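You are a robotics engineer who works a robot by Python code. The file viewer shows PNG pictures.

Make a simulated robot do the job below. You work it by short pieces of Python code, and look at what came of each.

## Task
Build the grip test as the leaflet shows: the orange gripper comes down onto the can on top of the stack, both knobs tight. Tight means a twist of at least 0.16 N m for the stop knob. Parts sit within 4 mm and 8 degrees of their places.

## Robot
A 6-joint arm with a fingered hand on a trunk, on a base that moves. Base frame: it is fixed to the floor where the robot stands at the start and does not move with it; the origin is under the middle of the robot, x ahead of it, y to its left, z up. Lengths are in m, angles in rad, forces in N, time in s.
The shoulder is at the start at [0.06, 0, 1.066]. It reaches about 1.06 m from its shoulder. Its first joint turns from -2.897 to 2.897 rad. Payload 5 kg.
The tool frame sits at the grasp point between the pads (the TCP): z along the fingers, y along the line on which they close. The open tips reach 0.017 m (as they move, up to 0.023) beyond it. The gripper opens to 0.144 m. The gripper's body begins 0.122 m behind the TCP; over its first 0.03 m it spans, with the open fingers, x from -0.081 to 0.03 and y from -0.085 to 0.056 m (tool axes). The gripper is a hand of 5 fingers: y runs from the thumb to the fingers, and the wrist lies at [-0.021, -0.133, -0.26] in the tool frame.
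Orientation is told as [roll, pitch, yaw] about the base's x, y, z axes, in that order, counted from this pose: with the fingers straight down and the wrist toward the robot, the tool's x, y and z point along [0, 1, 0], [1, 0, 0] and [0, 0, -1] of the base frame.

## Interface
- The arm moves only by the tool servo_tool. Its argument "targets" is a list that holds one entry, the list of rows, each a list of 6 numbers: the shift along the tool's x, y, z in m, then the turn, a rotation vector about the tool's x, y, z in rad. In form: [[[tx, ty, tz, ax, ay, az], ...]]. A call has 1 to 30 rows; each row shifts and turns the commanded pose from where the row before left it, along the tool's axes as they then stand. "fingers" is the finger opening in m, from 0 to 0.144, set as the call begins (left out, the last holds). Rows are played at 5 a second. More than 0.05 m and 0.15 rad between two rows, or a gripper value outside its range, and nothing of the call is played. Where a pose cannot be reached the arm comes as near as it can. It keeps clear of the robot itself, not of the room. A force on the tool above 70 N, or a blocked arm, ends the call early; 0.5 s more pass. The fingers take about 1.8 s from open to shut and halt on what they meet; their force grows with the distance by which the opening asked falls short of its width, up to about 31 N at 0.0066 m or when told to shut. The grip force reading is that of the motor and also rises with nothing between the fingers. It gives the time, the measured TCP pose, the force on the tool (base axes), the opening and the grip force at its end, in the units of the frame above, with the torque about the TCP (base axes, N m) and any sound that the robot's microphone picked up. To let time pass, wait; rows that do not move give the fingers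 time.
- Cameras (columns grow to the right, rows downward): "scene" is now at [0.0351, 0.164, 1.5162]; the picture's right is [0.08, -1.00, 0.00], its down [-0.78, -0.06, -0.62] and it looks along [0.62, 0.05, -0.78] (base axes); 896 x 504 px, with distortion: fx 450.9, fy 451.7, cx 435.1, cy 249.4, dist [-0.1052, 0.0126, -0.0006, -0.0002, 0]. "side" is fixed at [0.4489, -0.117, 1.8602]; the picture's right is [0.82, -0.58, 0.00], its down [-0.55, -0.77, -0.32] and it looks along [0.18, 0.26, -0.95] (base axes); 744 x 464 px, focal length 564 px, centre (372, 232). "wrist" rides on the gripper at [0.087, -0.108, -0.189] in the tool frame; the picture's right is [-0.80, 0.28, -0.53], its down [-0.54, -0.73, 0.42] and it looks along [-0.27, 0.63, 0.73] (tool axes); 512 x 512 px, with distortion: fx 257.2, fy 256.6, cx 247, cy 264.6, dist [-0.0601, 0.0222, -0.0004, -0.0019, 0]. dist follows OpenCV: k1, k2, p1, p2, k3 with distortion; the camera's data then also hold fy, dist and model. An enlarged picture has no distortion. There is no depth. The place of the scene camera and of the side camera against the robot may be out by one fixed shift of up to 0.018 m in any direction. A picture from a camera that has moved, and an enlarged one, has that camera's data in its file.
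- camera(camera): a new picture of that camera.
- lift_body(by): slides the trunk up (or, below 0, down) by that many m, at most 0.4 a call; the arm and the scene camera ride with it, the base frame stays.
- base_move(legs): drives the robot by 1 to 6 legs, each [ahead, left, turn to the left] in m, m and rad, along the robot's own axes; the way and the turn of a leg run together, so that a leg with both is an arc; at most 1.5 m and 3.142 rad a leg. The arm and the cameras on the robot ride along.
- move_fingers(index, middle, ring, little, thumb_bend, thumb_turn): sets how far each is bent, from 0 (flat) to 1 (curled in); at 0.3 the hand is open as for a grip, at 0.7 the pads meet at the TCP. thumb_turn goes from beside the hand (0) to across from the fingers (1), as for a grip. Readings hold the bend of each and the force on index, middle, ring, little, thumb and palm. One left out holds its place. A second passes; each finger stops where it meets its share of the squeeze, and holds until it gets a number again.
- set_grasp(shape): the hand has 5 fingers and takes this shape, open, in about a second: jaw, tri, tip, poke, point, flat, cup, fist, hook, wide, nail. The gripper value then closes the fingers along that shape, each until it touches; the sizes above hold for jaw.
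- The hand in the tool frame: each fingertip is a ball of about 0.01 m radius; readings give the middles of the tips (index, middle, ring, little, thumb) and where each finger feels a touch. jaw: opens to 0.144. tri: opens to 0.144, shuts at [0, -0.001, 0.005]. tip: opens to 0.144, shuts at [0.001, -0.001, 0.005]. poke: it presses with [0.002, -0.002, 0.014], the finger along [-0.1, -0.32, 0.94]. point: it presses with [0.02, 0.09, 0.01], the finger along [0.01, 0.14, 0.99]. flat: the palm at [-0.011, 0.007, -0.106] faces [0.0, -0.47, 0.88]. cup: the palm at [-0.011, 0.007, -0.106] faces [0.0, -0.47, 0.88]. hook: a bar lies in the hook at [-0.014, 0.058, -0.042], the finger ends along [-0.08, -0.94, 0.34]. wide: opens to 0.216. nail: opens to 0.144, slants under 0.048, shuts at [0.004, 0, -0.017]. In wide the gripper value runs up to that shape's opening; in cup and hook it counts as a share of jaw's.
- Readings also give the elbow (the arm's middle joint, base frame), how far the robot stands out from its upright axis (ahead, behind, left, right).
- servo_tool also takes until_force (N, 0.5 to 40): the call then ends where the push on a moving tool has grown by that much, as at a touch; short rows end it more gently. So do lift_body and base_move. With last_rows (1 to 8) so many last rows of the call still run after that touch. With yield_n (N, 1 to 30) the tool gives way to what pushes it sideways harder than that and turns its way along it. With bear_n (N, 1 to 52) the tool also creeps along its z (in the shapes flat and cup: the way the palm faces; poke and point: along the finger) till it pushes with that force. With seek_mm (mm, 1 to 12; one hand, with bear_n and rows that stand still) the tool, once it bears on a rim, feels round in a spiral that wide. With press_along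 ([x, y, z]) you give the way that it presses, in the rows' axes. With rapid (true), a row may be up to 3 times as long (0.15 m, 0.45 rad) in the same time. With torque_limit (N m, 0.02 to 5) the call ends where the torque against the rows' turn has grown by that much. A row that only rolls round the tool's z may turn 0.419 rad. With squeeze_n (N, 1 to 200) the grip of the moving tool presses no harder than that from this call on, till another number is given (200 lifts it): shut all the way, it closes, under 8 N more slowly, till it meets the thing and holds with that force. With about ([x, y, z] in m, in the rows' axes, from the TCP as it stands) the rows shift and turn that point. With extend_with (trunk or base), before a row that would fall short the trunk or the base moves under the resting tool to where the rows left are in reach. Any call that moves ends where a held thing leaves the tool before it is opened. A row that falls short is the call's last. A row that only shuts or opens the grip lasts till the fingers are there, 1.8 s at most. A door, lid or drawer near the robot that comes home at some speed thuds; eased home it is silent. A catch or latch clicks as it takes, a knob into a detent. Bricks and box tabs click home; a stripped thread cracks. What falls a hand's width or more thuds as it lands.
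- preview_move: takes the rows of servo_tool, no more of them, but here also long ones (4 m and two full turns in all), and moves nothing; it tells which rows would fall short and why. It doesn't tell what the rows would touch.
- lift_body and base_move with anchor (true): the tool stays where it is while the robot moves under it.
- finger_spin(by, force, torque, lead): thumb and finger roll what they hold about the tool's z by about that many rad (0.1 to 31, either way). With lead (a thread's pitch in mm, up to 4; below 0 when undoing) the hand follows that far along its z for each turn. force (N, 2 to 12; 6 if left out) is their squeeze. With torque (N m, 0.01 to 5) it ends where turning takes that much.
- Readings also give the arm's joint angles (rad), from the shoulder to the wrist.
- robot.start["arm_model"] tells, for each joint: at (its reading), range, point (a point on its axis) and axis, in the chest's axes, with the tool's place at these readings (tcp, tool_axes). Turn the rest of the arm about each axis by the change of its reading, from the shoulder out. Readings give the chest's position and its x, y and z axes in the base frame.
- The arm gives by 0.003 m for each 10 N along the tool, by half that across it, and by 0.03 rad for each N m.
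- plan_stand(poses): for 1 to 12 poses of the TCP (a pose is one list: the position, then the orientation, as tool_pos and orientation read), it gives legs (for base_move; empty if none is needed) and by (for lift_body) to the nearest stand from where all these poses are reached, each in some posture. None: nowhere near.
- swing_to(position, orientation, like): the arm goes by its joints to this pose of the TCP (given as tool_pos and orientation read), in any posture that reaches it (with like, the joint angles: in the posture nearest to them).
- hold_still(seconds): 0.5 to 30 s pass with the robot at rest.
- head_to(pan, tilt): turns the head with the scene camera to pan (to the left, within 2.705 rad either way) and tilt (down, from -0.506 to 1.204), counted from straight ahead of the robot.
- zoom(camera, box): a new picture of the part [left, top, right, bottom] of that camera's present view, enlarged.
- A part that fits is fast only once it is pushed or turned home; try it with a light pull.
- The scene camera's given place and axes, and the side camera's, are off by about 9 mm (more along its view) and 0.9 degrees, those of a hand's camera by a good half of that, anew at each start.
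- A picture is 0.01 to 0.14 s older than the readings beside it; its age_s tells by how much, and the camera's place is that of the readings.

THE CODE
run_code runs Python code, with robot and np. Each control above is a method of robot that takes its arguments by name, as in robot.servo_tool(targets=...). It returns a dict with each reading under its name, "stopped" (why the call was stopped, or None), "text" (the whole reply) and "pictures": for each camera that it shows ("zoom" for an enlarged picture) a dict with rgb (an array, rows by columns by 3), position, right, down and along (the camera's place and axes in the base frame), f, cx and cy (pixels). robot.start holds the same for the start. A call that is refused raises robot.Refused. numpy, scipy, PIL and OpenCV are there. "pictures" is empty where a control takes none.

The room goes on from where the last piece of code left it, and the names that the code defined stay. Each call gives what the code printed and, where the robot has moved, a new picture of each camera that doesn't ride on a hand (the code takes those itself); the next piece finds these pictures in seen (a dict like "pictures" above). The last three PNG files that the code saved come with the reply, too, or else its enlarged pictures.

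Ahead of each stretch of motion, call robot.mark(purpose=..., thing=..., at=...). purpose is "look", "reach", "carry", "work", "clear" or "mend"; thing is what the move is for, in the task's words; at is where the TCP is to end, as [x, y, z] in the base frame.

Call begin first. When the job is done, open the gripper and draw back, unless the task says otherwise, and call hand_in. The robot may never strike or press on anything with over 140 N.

Request:
begin()

```text
The code runs in /workdir/runs/start0.
t: 0.0
tool_pos: [0.5358, -0.0471, 1.1203]
orientation: [-0.001, -0.001, 0.0]
ft_force: [0.0, -0.2, 0.4]
ft_torque: [-0.02, 0.01, -0.01]
width: 0.1436
gripper_force: 0.0
shape: jaw
bend: [0.3, 0.3, 0.3, 0.3, 0.3, 0.97]
finger forces: [0.1, 0.0, 0.0, 0.0, 0.0, 0.1]
fingertips: [[0.0093, 0.0817, 0.0047], [-0.0166, 0.0823, 0.0056], [-0.0387, 0.0832, -0.0004], [-0.0605, 0.0806, -0.0255], [-0.0003, -0.0832, 0.0032]]
joint angles: [0.197, -0.283, 0.0, 2.037, -0.059, 0.883, -0.517]
elbow: [0.002, 0.013, 1.4198]
trunk travel left (down, up): [-0.475, 0.115]
robot x, y, heading: [-0.0005, -0.0015, -0.0]
stands out: [0.644, 0.319, 0.319, 0.319]
chest position: [0.0004, 0.0009, 1.0663]
chest axes: [[1.0, 0.0, -0.0004], [0.0, 1.0, -0.0003], [0.0004, 0.0003, 1.0]]
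head pan, tilt: [0.082, 0.897]
at 0 s; pictures: scene, side
```

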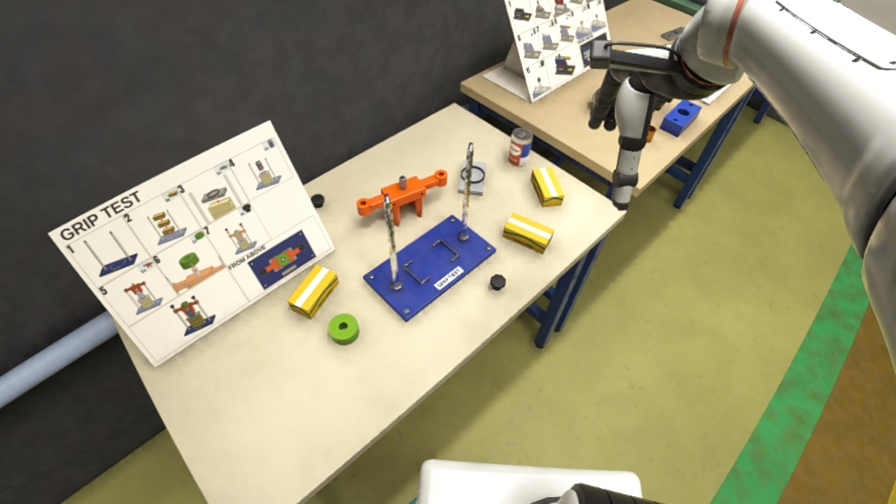

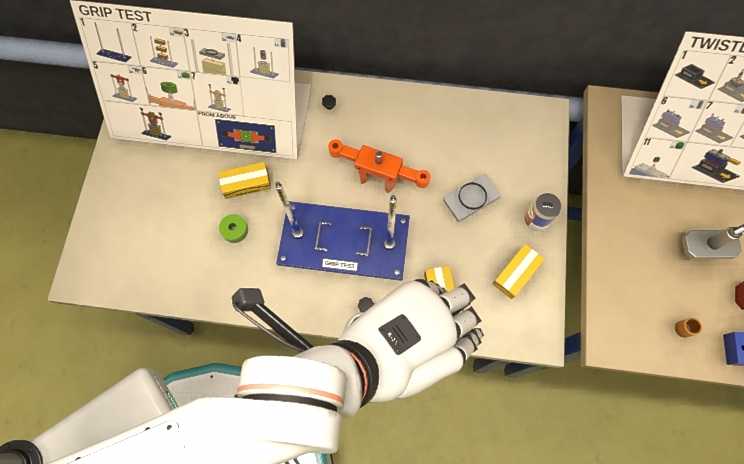

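```python
import numpy as np, cv2
from PIL import Image
print(robot.start.keys())
print(robot.start['arm_model'])
for k,v in robot.start['pictures'].items():
    print(k,{a:b for a,b in v.items() if a!='rgb'})
r=robot.zoom(camera='scene',box=[40,110,350,370])
Image.fromarray(r['pictures']['zoom']['rgb']).save('a.png')
r=robot.zoom(camera='side',box=[65,0,305,165])
Image.fromarray(r['pictures']['zoom']['rgb']).save('b.png')
print(r['pictures']['zoom']['rgb'].shape)
```

```text
dict_keys(['stopped', 'text', 't', 'tool_pos', 'orientation', 'ft_force', 'ft_torque', 'width', 'gripper_force', 'shape', 'bend', 'finger forces', 'fingertips', 'joint angles', 'elbow', 'trunk travel left (down, up)', 'robot x, y, heading', 'stands out', 'chest position', 'chest axes', 'head pan, tilt', 'pictures', 'arm_model'])
{'at': [0.19775, -0.28239, 0.0, 2.03645, -0.05969, 0.88366, -0.51697], 'range': [[-2.86234, 2.86234], [-1.46608, 2.05949], [0.0, 0.0], [0.03491, 2.56563], [-2.86234, 2.86234], [-2.86234, 2.86234], [-3.00197, 3.00197]], 'point': [[0.0596, -0.0003, -0.1714], [0.0596, -0.0003, 0.0003], [0.0305, 0.0055, 0.1022], [-0.0003, 0.0116, 0.3509], [0.1332, -0.0152, 0.3655], [0.4022, -0.0691, 0.3147], [0.4444, -0.0691, 0.2588]], 'axis': [[0.0004, 0.0003, -1.0], [0.1964, 0.9805, 0.0004], [0.0, 0.0, 0.0], [0.1964, 0.9805, 0.0004], [0.9641, -0.1931, -0.182], [0.6428, 0.7529, -0.1415], [0.6021, 0.0002, -0.7984]], 'slides': [False, False, False, False, False, False, False], 'tcp': [0.5356, -0.0477, 0.0545], 'tool_axes': [[0.0, 1.0, 0.0003], [1.0, 0.0, 0.0004], [0.0004, 0.0003, -1.0]]}
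scene {'position': array([0.0351, 0.164 , 1.5162]), 'right': array([ 8.220e-02, -9.966e-01,  3.000e-04]), 'down': array([-0.7791, -0.0645, -0.6236]), 'along': array([ 0.6215,  0.0511, -0.7818]), 'f': 450.9, 'cx': 435.1, 'cy': 249.4, 'fy': 451.7, 'dist': array([-0.1052,  0.0126, -0.0006, -0.0002,  0.    ]), 'model': 'radial', 'age_s': 0.047}
wrist {'position': array([0.4281, 0.0406, 1.3085]), 'right': array([ 0.2839, -0.7961,  0.5344]), 'down': array([-0.7265, -0.5423, -0.422 ]), 'along': array([ 0.6258, -0.2684, -0.7323]), 'f': 257.2, 'cx': 247.0, 'cy': 264.6, 'fy': 256.6, 'dist': array([-0.0601,  0.0222, -0.0004, -0.0019,  0.    ]), 'model': 'radial', 'age_s': 0.04}
side {'position': array([ 0.4489, -0.117 ,  1.8602]), 'right': array([ 0.8154, -0.5788,  0.    ]), 'down': array([-0.5493, -0.7738, -0.3153]), 'along': array([ 0.1825,  0.2571, -0.949 ]), 'f': 563.9, 'cx': 372.0, 'cy': 232.0, 'age_s': 0.021}
(464, 744, 3)
at 0 s; pictures: a.png, b.png
```

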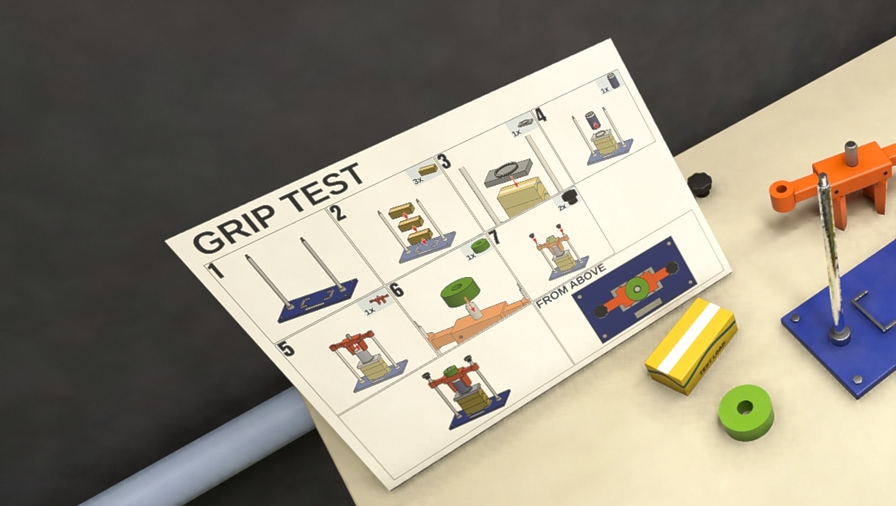

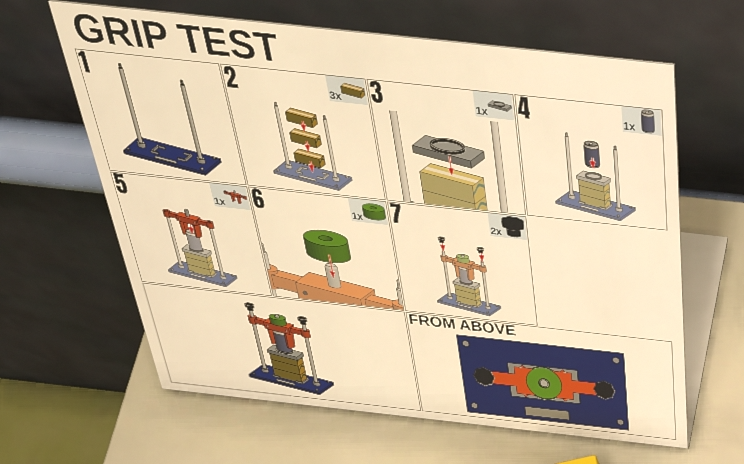

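```python
def zs(cam,box,name):
    r=robot.zoom(camera=cam,box=box)
    p=r['pictures']['zoom']
    Image.fromarray(p['rgb']).save(name)
    return p
zs('side',[130,18,240,80],'a.png')
zs('side',[100,58,210,115],'b.png')
zs('side',[125,95,290,160],'c.png');
```

```text
at 0 s; pictures: a.png, b.png, c.png
```

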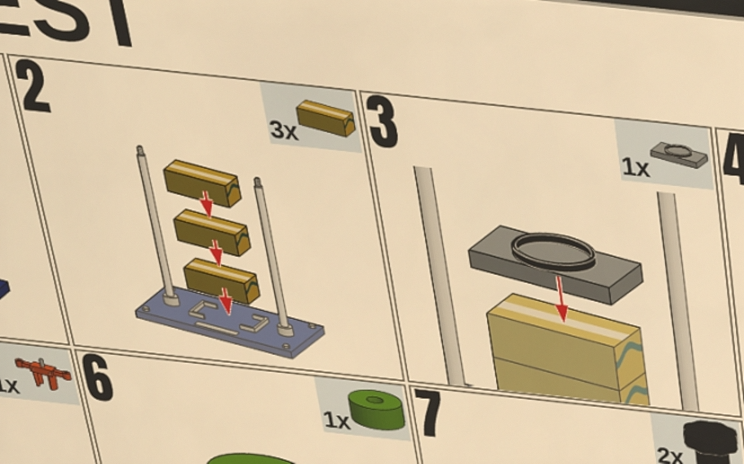

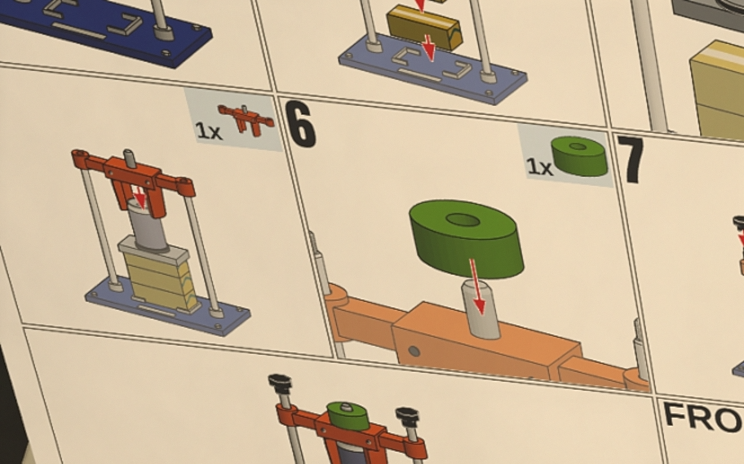

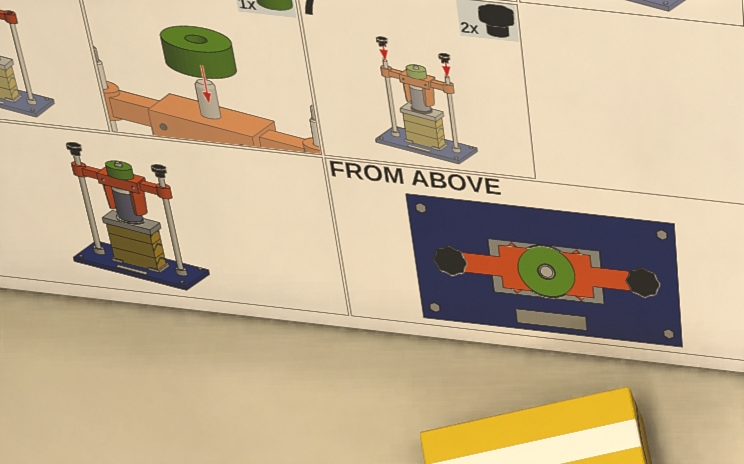

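```python
zs('scene',[280,130,580,350],'a.png')
zs('side',[200,85,440,300],'b.png')
zs('side',[400,150,580,320],'c.png');
```

```text
at 0 s; pictures: a.png, b.png, c.png
```

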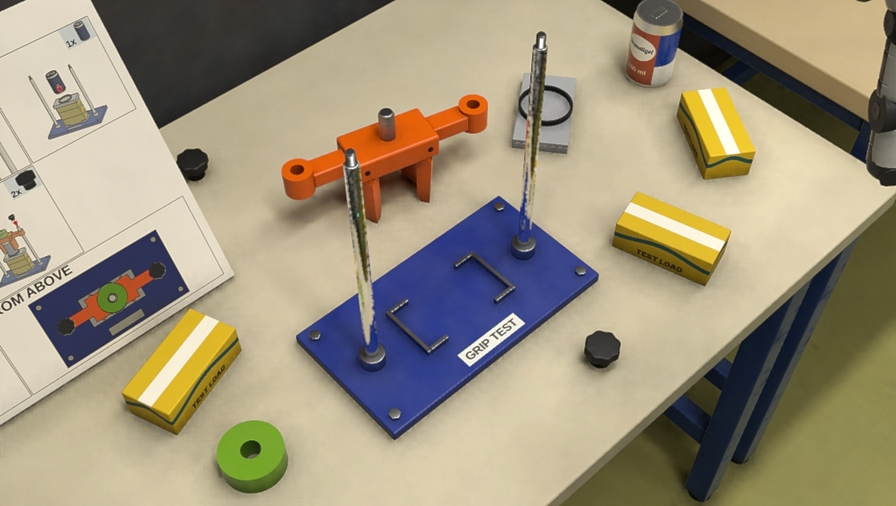

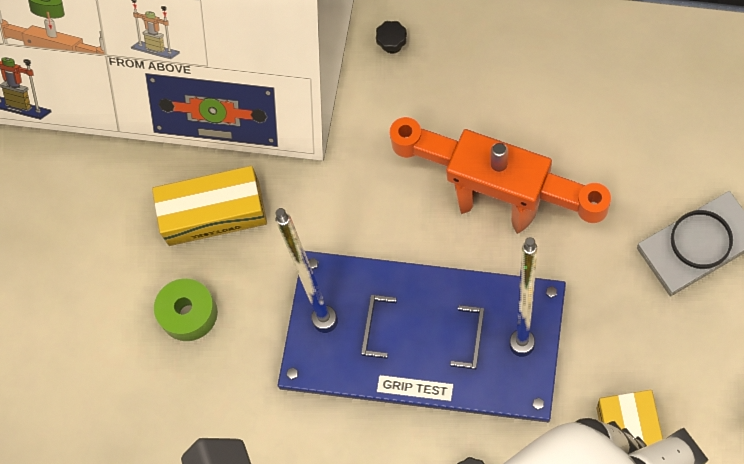

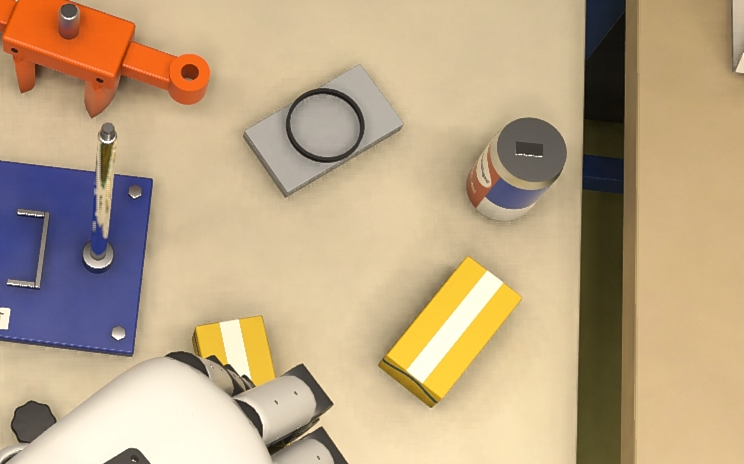

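```python
Z={}
def zs(cam,box,name,key=None):
    r=robot.zoom(camera=cam,box=box)
    p=r['pictures']['zoom']
    Image.fromarray(p['rgb']).save(name)
    if key: Z[key]=p
    return p
p=zs('scene',[350,190,510,325],'a.png','sc_base')
print({a:b for a,b in p.items() if a!='rgb'})
p=zs('side',[265,175,425,285],'b.png','sd_base')
print({a:b for a,b in p.items() if a!='rgb'})
w=robot.camera(camera='wrist')['pictures']['wrist']; Z['w0']=w
Image.fromarray(w['rgb']).resize((1024,1024),Image.LANCZOS).save('c.png')
```

```text
{'position': array([0.0351, 0.164 , 1.5162]), 'right': array([ 8.220e-02, -9.966e-01,  3.000e-04]), 'down': array([-0.7791, -0.0645, -0.6236]), 'along': array([ 0.6215,  0.0511, -0.7818]), 'f': 1680.2, 'cx': 467.2, 'cy': 222.1, 'age_s': 0.047}
{'position': array([ 0.4489, -0.117 ,  1.8602]), 'right': array([ 0.8154, -0.5788,  0.    ]), 'down': array([-0.5493, -0.7738, -0.3153]), 'along': array([ 0.1825,  0.2571, -0.949 ]), 'f': 2378.6, 'cx': 485.9, 'cy': 240.4, 'age_s': 0.021}
at 0 s; pictures: a.png, b.png, c.png
```

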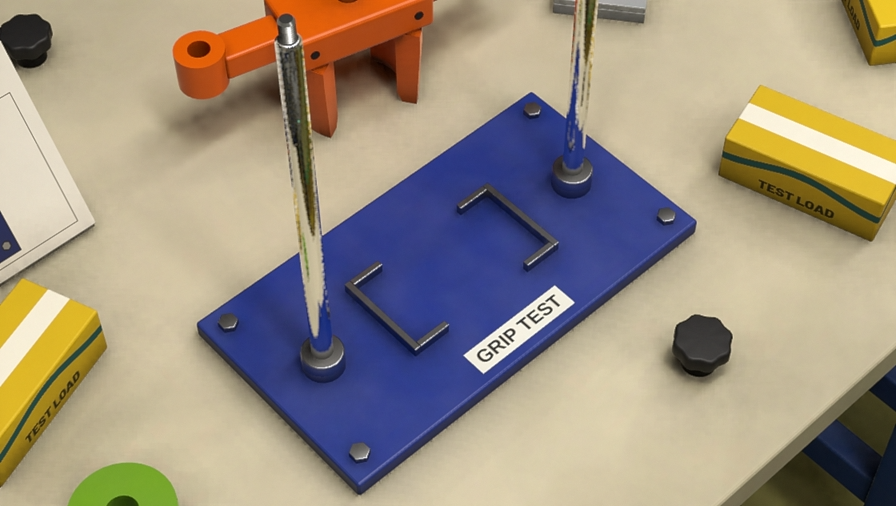

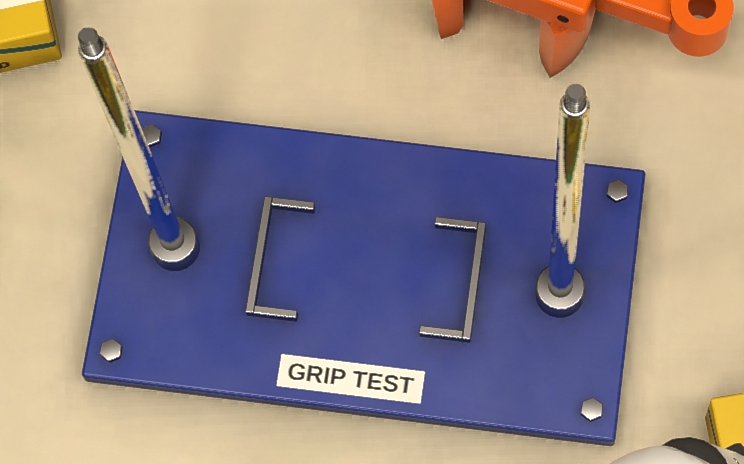

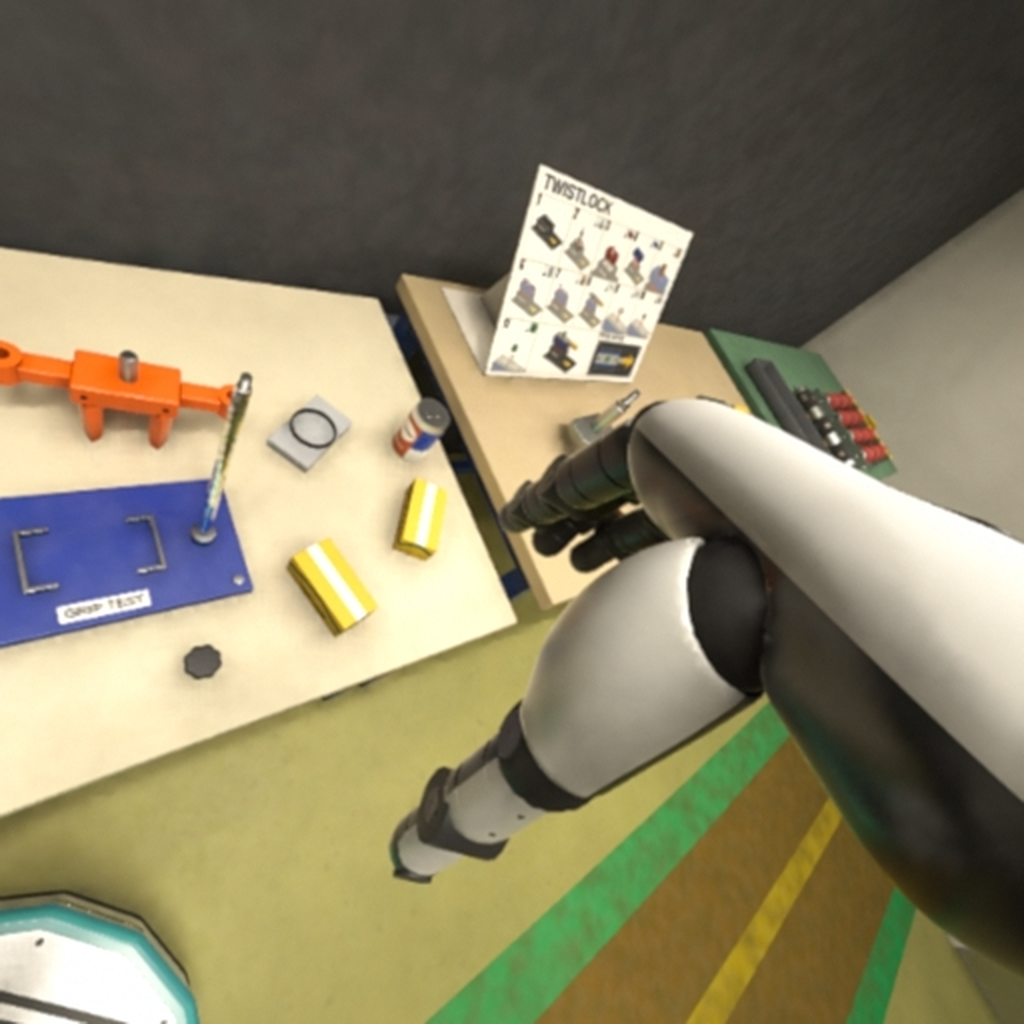

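```python
from scipy.spatial.transform import Rotation as Rot
from scipy.optimize import least_squares
np.set_printoptions(precision=4,suppress=True,linewidth=150)
def Rcam(p):
    M=np.array([p['right'],p['down'],p['along']]).T
    U,_,V=np.linalg.svd(M); return U@V
def ray_c(p,uv):
    fy=p.get('fy',p['f'])
    if 'dist' in p and p['dist'] is not None:
        K=np.array([[p['f'],0,p['cx']],[0,fy,p['cy']],[0,0,1.]])
        q=cv2.undistortPointsIter(np.array([[uv]],float),K,np.array(p['dist'],float),None,None,(3,50,1e-9))[0,0]
    else: q=[(uv[0]-p['cx'])/p['f'],(uv[1]-p['cy'])/fy]
    d=np.array([q[0],q[1],1.]); return d/np.linalg.norm(d)
def ray(p,uv): return np.array(p['position'],float),Rcam(p)@ray_c(p,uv)
def proj(p,X):
    X=np.atleast_2d(X); c=(X-p['position'])@Rcam(p)
    fy=p.get('fy',p['f'])
    K=np.array([[p['f'],0,p['cx']],[0,fy,p['cy']],[0,0,1.]])
    d=np.array(p['dist'],float) if 'dist' in p else np.zeros(5)
    return cv2.projectPoints(c,np.zeros(3),np.zeros(3),K,d)[0][:,0]
def tri(*obs):
    A=np.zeros((3,3));b=np.zeros(3);rs=[ray(p,uv) for p,uv in obs]
    for o,d in rs:
        M=np.eye(3)-np.outer(d,d);A+=M;b+=M@o
    X=np.linalg.solve(A,b)
    return X,[round(float(np.linalg.norm(np.cross(X-o,d)))*1000,1) for o,d in rs]
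def onz(p,uv,z):
    o,d=ray(p,uv); return o+d*(z-o[2])/d[2]
A=Z['sc_base'];B=Z['sd_base']
pts={'bFL':((228,321),(152,135)),'bNL':((359,451),(110,349)),'bFR':((532,108),(617,189)),'bNR':((666,214),(591,408)),
'cNL':((358,487),(83,375)),'cNR':((696,222),(614,440)),'cFR':((532,93),(645,171)),'postL':((286,20),(88,36))}
for k,(a,b) in pts.items(): print(k,*tri((A,a),(B,b)))
zs('scene',[350,135,480,235],'a.png','sc_grip')
zs('side',[320,130,440,215],'b.png','sd_grip')
zs('scene',[450,120,590,260],'c.png','sc_right');
```

```text
bFL [0.561  0.3344 0.7472] [7.5, 7.5]
bNL [0.4842 0.2519 0.747 ] [7.0, 7.0]
bFR [0.734  0.1753 0.7489] [7.1, 7.1]
bNR [0.6578 0.0923 0.7476] [6.9, 6.9]
cNL [0.4667 0.2507 0.7401] [7.0, 7.0]
cNR [0.6588 0.0741 0.7409] [6.8, 6.8]
cFR [0.7526 0.1763 0.7425] [6.9, 6.9]
postL [0.5365 0.277  1.0106] [6.1, 6.1]
at 0 s; pictures: a.png, b.png, c.png
```

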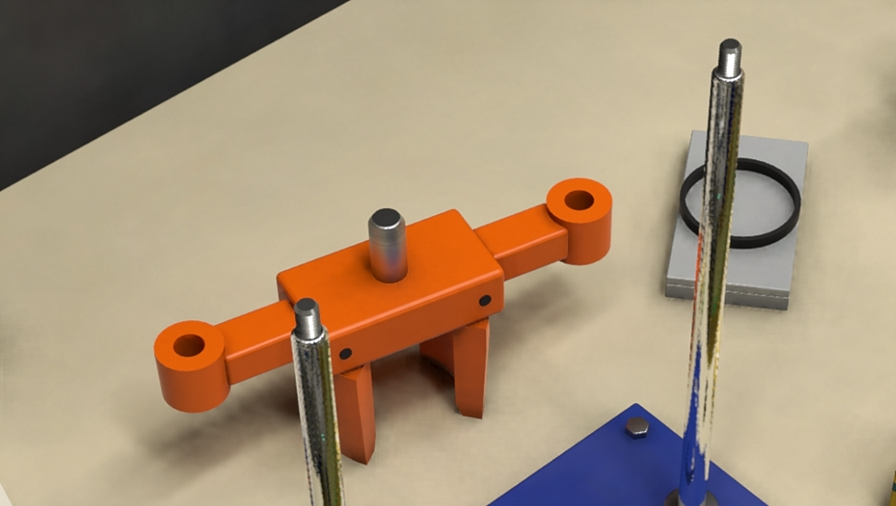

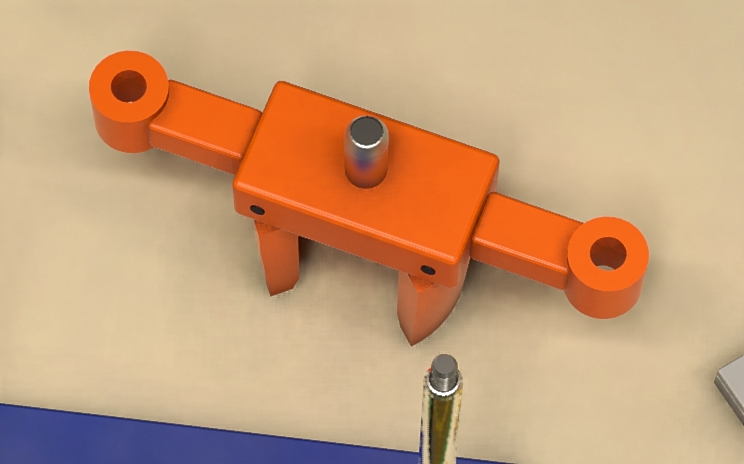

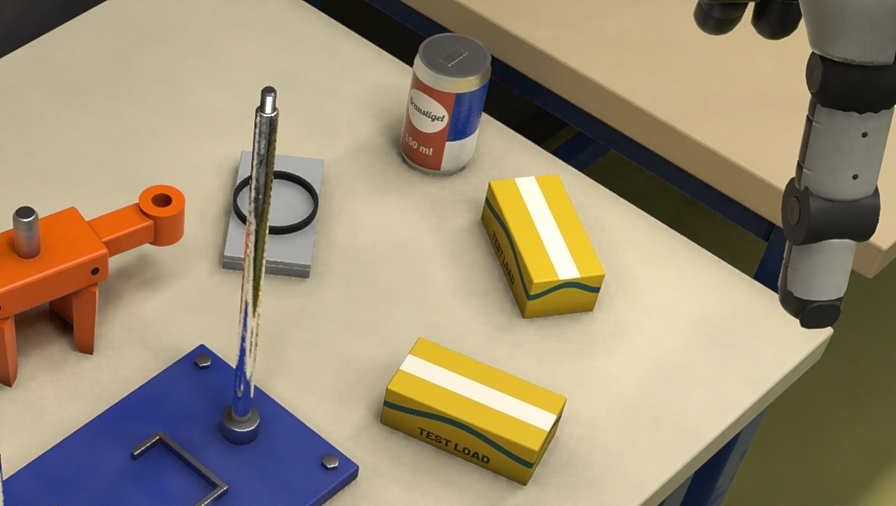

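```python
p=zs('wrist',[0,160,180,340],'a.png','w0_left')
print({a:b for a,b in p.items() if a!='rgb'},p['rgb'].shape)
zs('wrist',[120,180,270,330],'b.png','w0_right')
zs('side',[420,165,580,310],'c.png','sd_right');
```

```text
{'position': array([0.4281, 0.0406, 1.3085]), 'right': array([ 0.2839, -0.7961,  0.5344]), 'down': array([-0.7265, -0.5423, -0.422 ]), 'along': array([ 0.6258, -0.2684, -0.7323]), 'f': 699.4, 'cx': 694.6, 'cy': 296.9, 'age_s': 0.04} (512, 512, 3)
at 0 s; pictures: a.png, b.png, c.png
```

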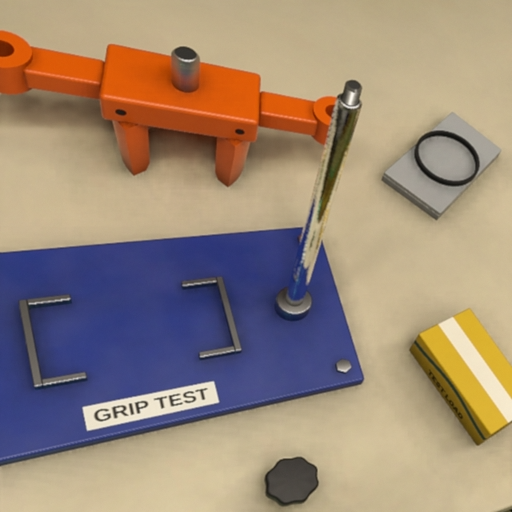

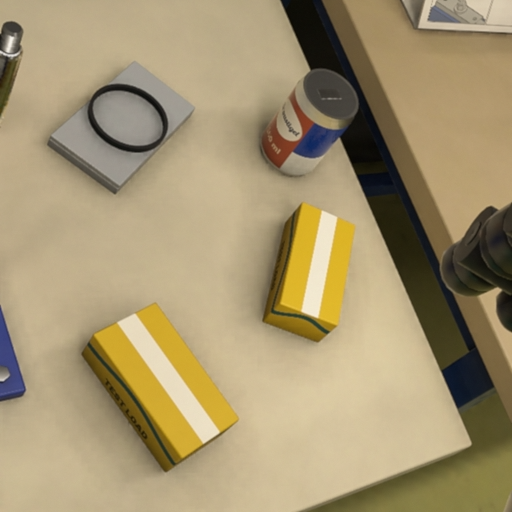

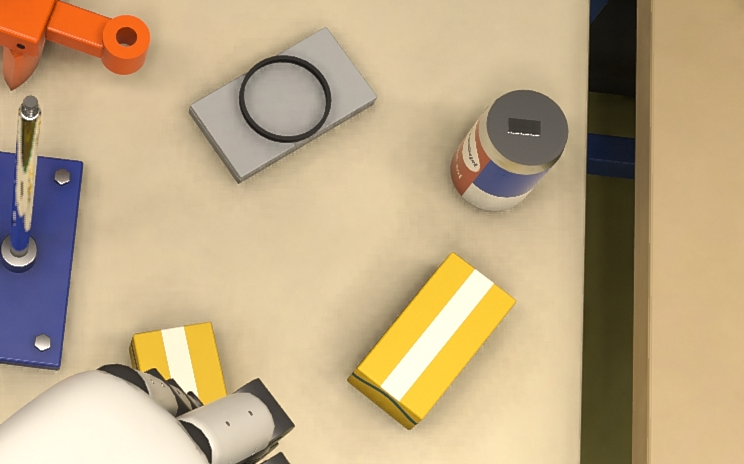

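```python
zs('scene',[275,255,385,350],'a.png','sc_left')
zs('side',[200,150,320,250],'b.png','sd_left')
zs('side',[305,85,365,120],'c.png','sd_knobF');
```

```text
at 0 s; pictures: a.png, b.png, c.png
```

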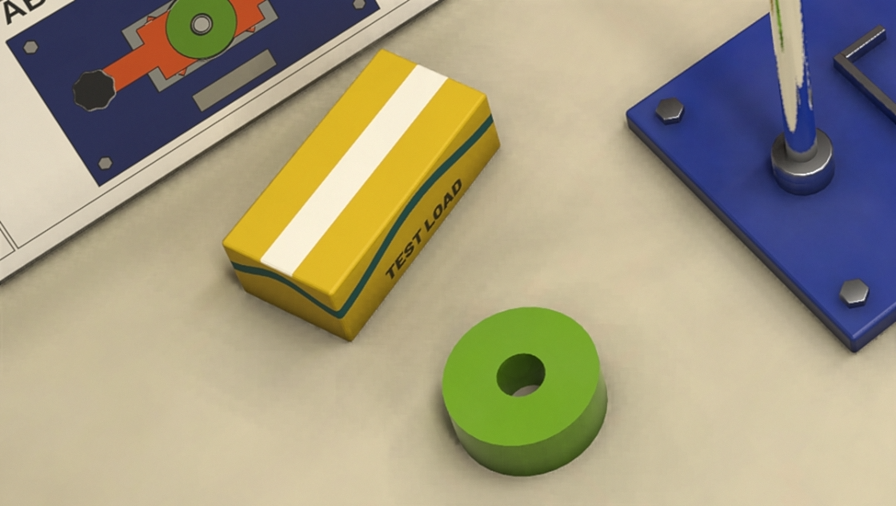

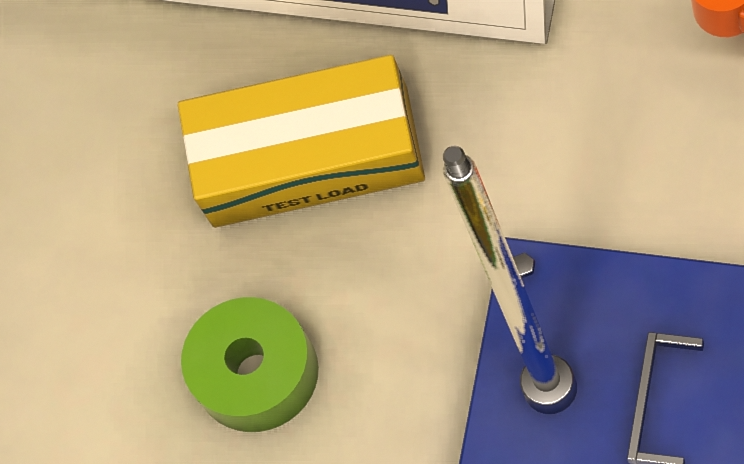

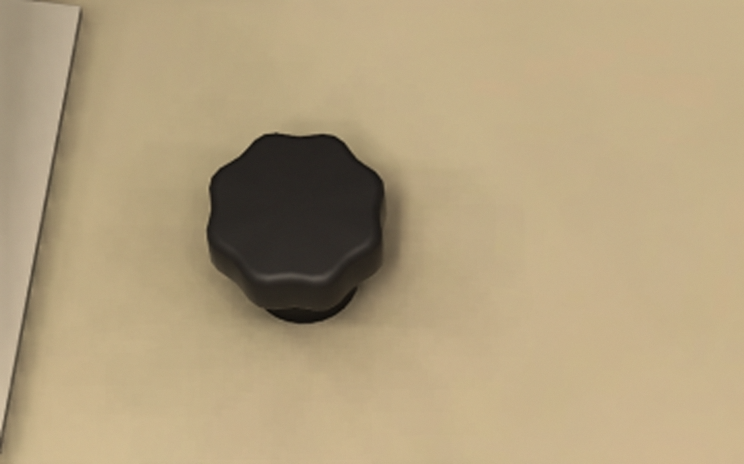

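```python
zs('scene',[290,185,350,220],'a.png','sc_knobF')
zs('scene',[468,265,528,300],'b.png','sc_knobN')
zs('scene',[560,20,740,220],'c.png','sc_hand');
```

```text
at 0 s; pictures: a.png, b.png, c.png
```

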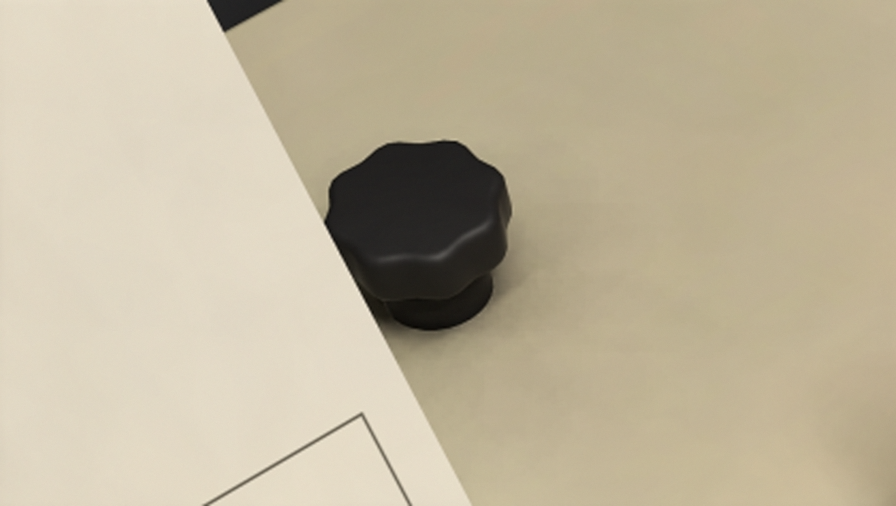

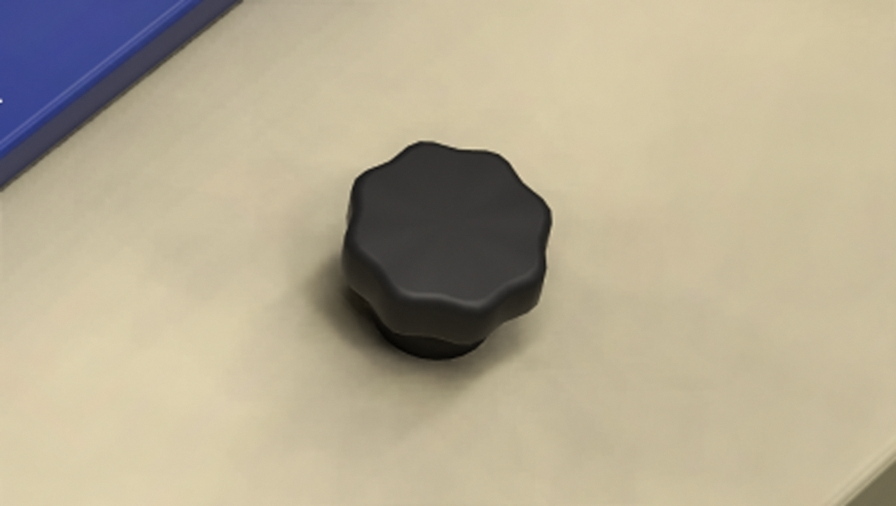

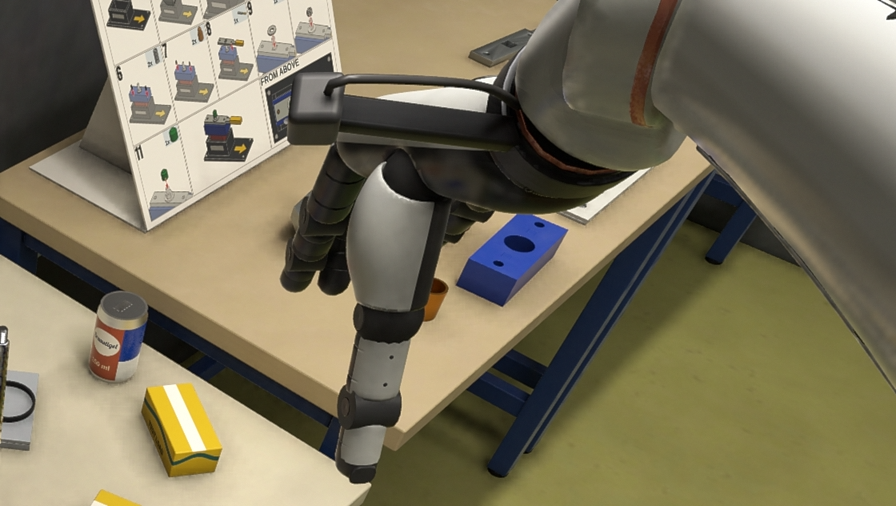

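```python
Z['sc0']=robot.start['pictures']['scene'];Z['sd0']=robot.start['pictures']['side']
OBS=[]
def ob(name,**kw):
    for k,uv in kw.items(): OBS.append((name,k,np.array(uv,float)))
ob('bFL',sc_base=(228,321),sd_base=(152,135),sc_left=(669,109))
ob('bNL',sc_base=(359,451),sd_base=(110,349),sc_left=(854,291))
ob('bFR',sc_base=(532,108),sd_base=(617,189),sc_grip=(637,426),sc_right=(203,360),sd_right=(62,176))
ob('bNR',sc_base=(666,214),sd_base=(591,408),w0_left=(343,365),sc_right=(331,461),sd_right=(42,342))
ob('postL',sc_base=(286,20),sc_grip=(307,305),sd_base=(88,36),sd_left=(454,154))
ob('postR',sc_grip=(730,45),sc_right=(268,91),sd_base=(575,93),sd_grip=(444,364),sd_right=(30,102),w0_left=(352,86),w0_right=(12,28))
ob('pin',sc_grip=(387,217),sd_grip=(367,130),w0_left=(184,53))
ob('eyeL',sc_grip=(189,345),sd_grip=(128,86))
ob('eyeR',sc_grip=(579,200),sd_grip=(608,252),sd_right=(126,37),sc_right=(161,200))
ob('dotL',sc_grip=(345,353),sd_grip=(258,209),w0_left=(121,112))
ob('dotR',sc_grip=(485,300),sd_grip=(428,270),w0_left=(239,131))
ob('pl1',sc_right=(242,152),sd_right=(326,28),w0_right=(135,62))
ob('pl2',sc_right=(324,159),sd_right=(376,96),w0_right=(194,107))
ob('pl3',sc_right=(310,265),sd_right=(239,176),w0_right=(115,187))
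ob('pl4',sc_right=(223,259),sd_right=(190,106),w0_right=(48,140))
ob('can',sc_right=(454,55),sd_right=(528,127),w0_right=(329,95))
ob('cR1',sc_right=(489,181),sd_right=(453,253),w0_right=(303,203))
ob('cR2',sc_right=(557,175),sd_right=(516,300),w0_right=(354,225))
ob('cR3',sc_right=(604,275),sd_right=(420,419),w0_right=(336,326))
ob('cR4',sc_right=(529,283),sd_right=(356,371),w0_right=(276,306))
ob('cM1',sc_right=(420,338),w0_right=(156,304),sd_right=(211,322))
ob('cM2',sc_right=(566,398),w0_right=(238,419))
ob('cM3',sc_right=(537,454),w0_right=(177,461))
ob('cM4',sc_right=(385,391),w0_right=(91,339),sd_right=(133,333))
ob('cL1',sc_left=(383,49),sd_left=(394,56))
ob('cL2',sc_left=(486,95),sd_left=(412,151))
ob('cL3',sc_left=(334,297),sd_left=(195,198))
ob('cL4',sc_left=(223,243),sd_left=(179,102))
ob('green',sc_left=(520,374),sd_left=(244,356))
ob('knobF',sc_knobF=(417,201),sd_knobF=(296,205))
ob('knobN',sc_knobN=(448,220),w0_left=(292,480))
ob('lab1',sc_base=(463,354),sd_base=(282,354),w0_left=(83,407))
ob('lab2',sc_base=(555,286),sd_base=(425,371),w0_left=(214,382))
ob('lab3',sc_base=(574,302),sd_base=(421,404),w0_left=(219,402))
ob('lab4',sc_base=(482,373),sd_base=(277,387),w0_left=(86,430))
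ob('leafTL',sc0=(48,234),sd0=(71,1))
ob('leafTR',sc0=(270,121),sd0=(295,22))
ob('leafBR',sc0=(334,252),sd0=(297,158))
ob('leafBL',sc0=(155,366),sd0=(110,137))
ob('tabNR',sc_right=(830,329),w0_right=(471,444),sd0=(563,365))
ob('tabFR',sc0=(455,103),sd0=(569,97),w0=(189.5,149))
def camtype(k): return 'scene' if k.startswith('sc') else 'side' if k.startswith('sd') else 'wrist'
CAL={'scene':np.zeros(6),'side':np.zeros(6),'wrist':np.zeros(6)}
def corr(p,c):
    q=dict(p);R=Rcam(p);R2=R@Rot.from_rotvec(c[3:]).as_matrix()
    q['position']=np.array(p['position'])+R@c[:3];q['right'],q['down'],q['along']=R2.T
    return q
def C(k): return corr(Z[k],CAL[camtype(k)])
LEVEL=[['bFL','bNL','bFR','bNR'],['postL','postR'],['eyeL','eyeR'],['pl1','pl2','pl3','pl4'],['lab1','lab2','lab3','lab4'],
 ['cR1','cR2','cR3','cR4','cM1','cM2','cM3','cM4','cL1','cL2','cL3','cL4'],['knobF','knobN'],['tabNR','tabFR'],['dotL','dotR']]
KNOWN={}
def BA(verbose=True):
    global P,COV
    names=sorted({o[0] for o in OBS}); idx={n:i for i,n in enumerate(names)}
    X0=np.array([tri(*[(C(k),uv) for n,k,uv in OBS if n==m])[0] if sum(o[0]==m for o in OBS)>1 else KNOWN[m][0] for m in names])
    rc=np.array([ray_c(Z[k],uv) for n,k,uv in OBS]); Rs=np.array([Rcam(Z[k]) for n,k,uv in OBS]); Os=np.array([Z[k]['position'] for n,k,uv in OBS])
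    sig=np.array([np.hypot(1.0/Z[k]['f'],0.0004 if camtype(k)!='wrist' else 0.001) for n,k,uv in OBS])
    ct=np.array([['scene','side','wrist'].index(camtype(k)) for n,k,uv in OBS]); pi=np.array([idx[n] for n,k,uv in OBS])
    pri=np.array([[.009,.009,.011,.009,.009,.009],[.009,.009,.011,.009,.009,.009],[.003,.003,.004,.005,.005,.005]])
    def f(x):
        c=x[:18].reshape(3,6);X=x[18:].reshape(-1,3)
        dR=Rot.from_rotvec(c[:,3:]).as_matrix()
        v=np.einsum('nij,ni->nj',Rs,X[pi]-Os)-c[ct,:3]
        v=np.einsum('nij,ni->nj',dR[ct],v); v/=np.linalg.norm(v,axis=1)[:,None]
        r=[((v-rc)/sig[:,None]).ravel(),(c/pri).ravel()]
        for g in LEVEL:
            z=X[[idx[n] for n in g],2]; r.append((z-z.mean())/0.0006)
        m=X[[idx[n] for n in ['bFL','bNL','bFR','bNR']]].mean(0)-X[[idx['postL'],idx['postR']]].mean(0)
        r.append(m[:2]/0.0005)
        for n,(Y,s) in KNOWN.items():
            if n in idx: r.append((X[idx[n]]-Y)/s)
        return np.concatenate(r)
    s=least_squares(f,np.r_[CAL['scene'],CAL['side'],CAL['wrist'],X0.ravel()],loss='soft_l1',f_scale=2)
    for i,k in enumerate(['scene','side','wrist']): CAL[k]=s.x[6*i:6*i+6]
    P={n:s.x[18+3*i:21+3*i] for n,i in idx.items()}
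    COV=np.linalg.inv(s.jac.T@s.jac); sd=np.sqrt(np.diag(COV))
    res=np.linalg.norm(s.fun[:3*len(OBS)].reshape(-1,3),axis=1)
    print('cost',s.cost,'n',len(OBS)); print(CAL)
    print('big',[(o[0],o[1],round(r,1)) for o,r in zip(OBS,res) if r>2.5])
    if verbose:
        for n in names: print(n,P[n],sd[18+3*idx[n]:21+3*idx[n]])
BA()
def toolR(o): return Rot.from_euler('xyz',o).as_matrix()@np.array([[0,1,0],[1,0,0],[0,0,-1.]])
s=robot.start
T=np.array(s['fingertips'])@toolR(s['orientation']).T+s['tool_pos']
print(proj(C('sc_hand'),T)); print(proj(Z['sc_hand'],T)); print(proj(C('w0'),T)*2)
```

```text
cost 33.813753287845394 n 119
{'scene': array([ 0.0045,  0.0002, -0.0007, -0.008 ,  0.0074,  0.0011]), 'side': array([ 0.0043, -0.0012,  0.0006, -0.0014, -0.0043,  0.0069]), 'wrist': array([-0.0007, -0.    , -0.0008,  0.0077,  0.0007,  0.0009])}
big []
bFL [0.5588 0.3293 0.7444] [0.0045 0.0055 0.0106]
bFR [0.731  0.1688 0.7446] [0.0064 0.004  0.0106]
bNL [0.4816 0.2468 0.7447] [0.0038 0.0044 0.0106]
bNR [0.654  0.086  0.7448] [0.0054 0.0034 0.0106]
cL1 [0.5649 0.4426 0.7635] [0.0047 0.007  0.0103]
cL2 [0.5462 0.3974 0.7635] [0.0045 0.0064 0.0103]
cL3 [0.4535 0.4344 0.7634] [0.0039 0.0069 0.0103]
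cL4 [0.4724 0.4806 0.7634] [0.0041 0.0075 0.0103]
cM1 [0.744  0.0308 0.7635] [0.0066 0.0035 0.0103]
cM2 [ 0.7006 -0.0582  0.7634] [0.0061 0.0039 0.0103]
cM3 [ 0.6537 -0.0363  0.7635] [0.0055 0.0037 0.0103]
cM4 [0.6985 0.0535 0.7631] [0.006  0.0035 0.0103]
cR1 [ 0.8969 -0.0225  0.7635] [0.0088 0.004  0.0103]
cR2 [ 0.9083 -0.0696  0.7634] [0.009  0.0043 0.0103]
cR3 [ 0.8106 -0.0926  0.7635] [0.0076 0.0043 0.0103]
cR4 [ 0.7982 -0.0443  0.7633] [0.0074 0.004  0.0103]
can [0.9657 0.0079 0.8162] [0.0098 0.0041 0.0098]
dotL [0.7105 0.297  0.8027] [0.0062 0.0052 0.0098]
dotR [0.7476 0.2395 0.8028] [0.0067 0.0046 0.0098]
eyeL [0.6968 0.3617 0.8161] [0.0061 0.006  0.0096]
eyeR [0.8017 0.2016 0.816 ] [0.0074 0.0043 0.0096]
green [0.4325 0.3621 0.7535] [0.0038 0.0059 0.0105]
knobF [0.7637 0.4922 0.7526] [0.0071 0.0078 0.0106]
knobN [0.5635 0.0663 0.7528] [0.0045 0.0033 0.0106]
lab1 [0.5487 0.197  0.7416] [0.0044 0.004  0.0106]
lab2 [0.5999 0.1487 0.7415] [0.0049 0.0037 0.0106]
lab3 [0.5892 0.137  0.7415] [0.0047 0.0036 0.0106]
lab4 [0.5374 0.1853 0.7415] [0.0043 0.0039 0.0106]
leafBL [0.3206 0.7085 0.7397] [0.0049 0.0122 0.013 ]
leafBR [0.6324 0.4293 0.721 ] [0.0062 0.0074 0.0125]
leafTL [0.4232 0.8213 0.9944] [0.0052 0.0136 0.0084]
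leafTR [0.74   0.5359 0.9894] [0.0074 0.0089 0.008 ]
pin [0.7495 0.2815 0.8477] [0.0067 0.005  0.0091]
pl1 [0.9396 0.1505 0.7414] [0.0094 0.0043 0.0108]
pl2 [0.9355 0.092  0.7416] [0.0094 0.004  0.0108]
pl3 [0.8257 0.1011 0.7415] [0.0078 0.0038 0.0108]
pl4 [0.8291 0.1595 0.7411] [0.0078 0.0041 0.0108]
postL [0.5366 0.2726 1.0072] [0.0042 0.0047 0.0067]
postR [0.6762 0.1426 1.0073] [0.0057 0.0036 0.0067]
tabFR [1.2206 0.188  0.7283] [0.0142 0.0056 0.0113]
tabNR [ 0.8084 -0.2524  0.7283] [0.0079 0.0062 0.0112]
[[294.0063 266.0115]
 [334.5249 268.6746]
 [372.6621 261.5494]
 [423.8438 230.9355]
 [356.8443 448.6486]]
[[309.6753 274.7076]
 [350.3783 277.3258]
 [388.7462 270.1641]
 [440.3927 239.5045]
 [374.6157 457.4678]]
[[518.8322 508.1807]
 [554.1995 533.5897]
 [590.7186 548.9701]
 [650.5243 555.3664]
 [424.215  843.7495]]
at 0 s; pictures: none, as the robot has not moved
```

```python
from PIL import ImageDraw
def overlay(key,pts,name,lines=(),r=3,cam=None):
    p=cam if cam is not None else C(key)
    im=Image.fromarray(p['rgb']).copy();d=ImageDraw.Draw(im)
    for L in lines:
        uv=proj(p,np.array(L)); d.line([tuple(x) for x in uv],fill=(255,0,255),width=1)
    if len(pts):
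        for u,v in proj(p,np.array(pts)): d.ellipse([u-r,v-r,u+r,v+r],outline=(255,0,0))
    im.save(name)
zs('side',[215,265,505,464],'a.png','sd_hand')
zs('scene',[570,0,800,140],'b.png','sc_hand2')
Rt=toolR(s['orientation']);pt=np.array(s['tool_pos'])
loc=np.array([[0.087,-0.108,-0.189],[-0.021,-0.133,-0.26],[-0.021,-0.091,-0.204],[0,0,0]]+s['fingertips'])
W=loc@Rt.T+pt
def circ(c,r,n=40): 
    a=np.linspace(0,2*np.pi,n); return np.c_[c[0]+r*np.cos(a),c[1]+r*np.sin(a),np.full(n,c[2])]
overlay('sd_hand',W,'a.png',[circ(W[0],0.025),circ(W[1],0.055)]);overlay('sc_hand2',W,'b.png',[circ(W[0],0.025),circ(W[1],0.055)])
```

```text
at 0 s; pictures: a.png, b.png
```

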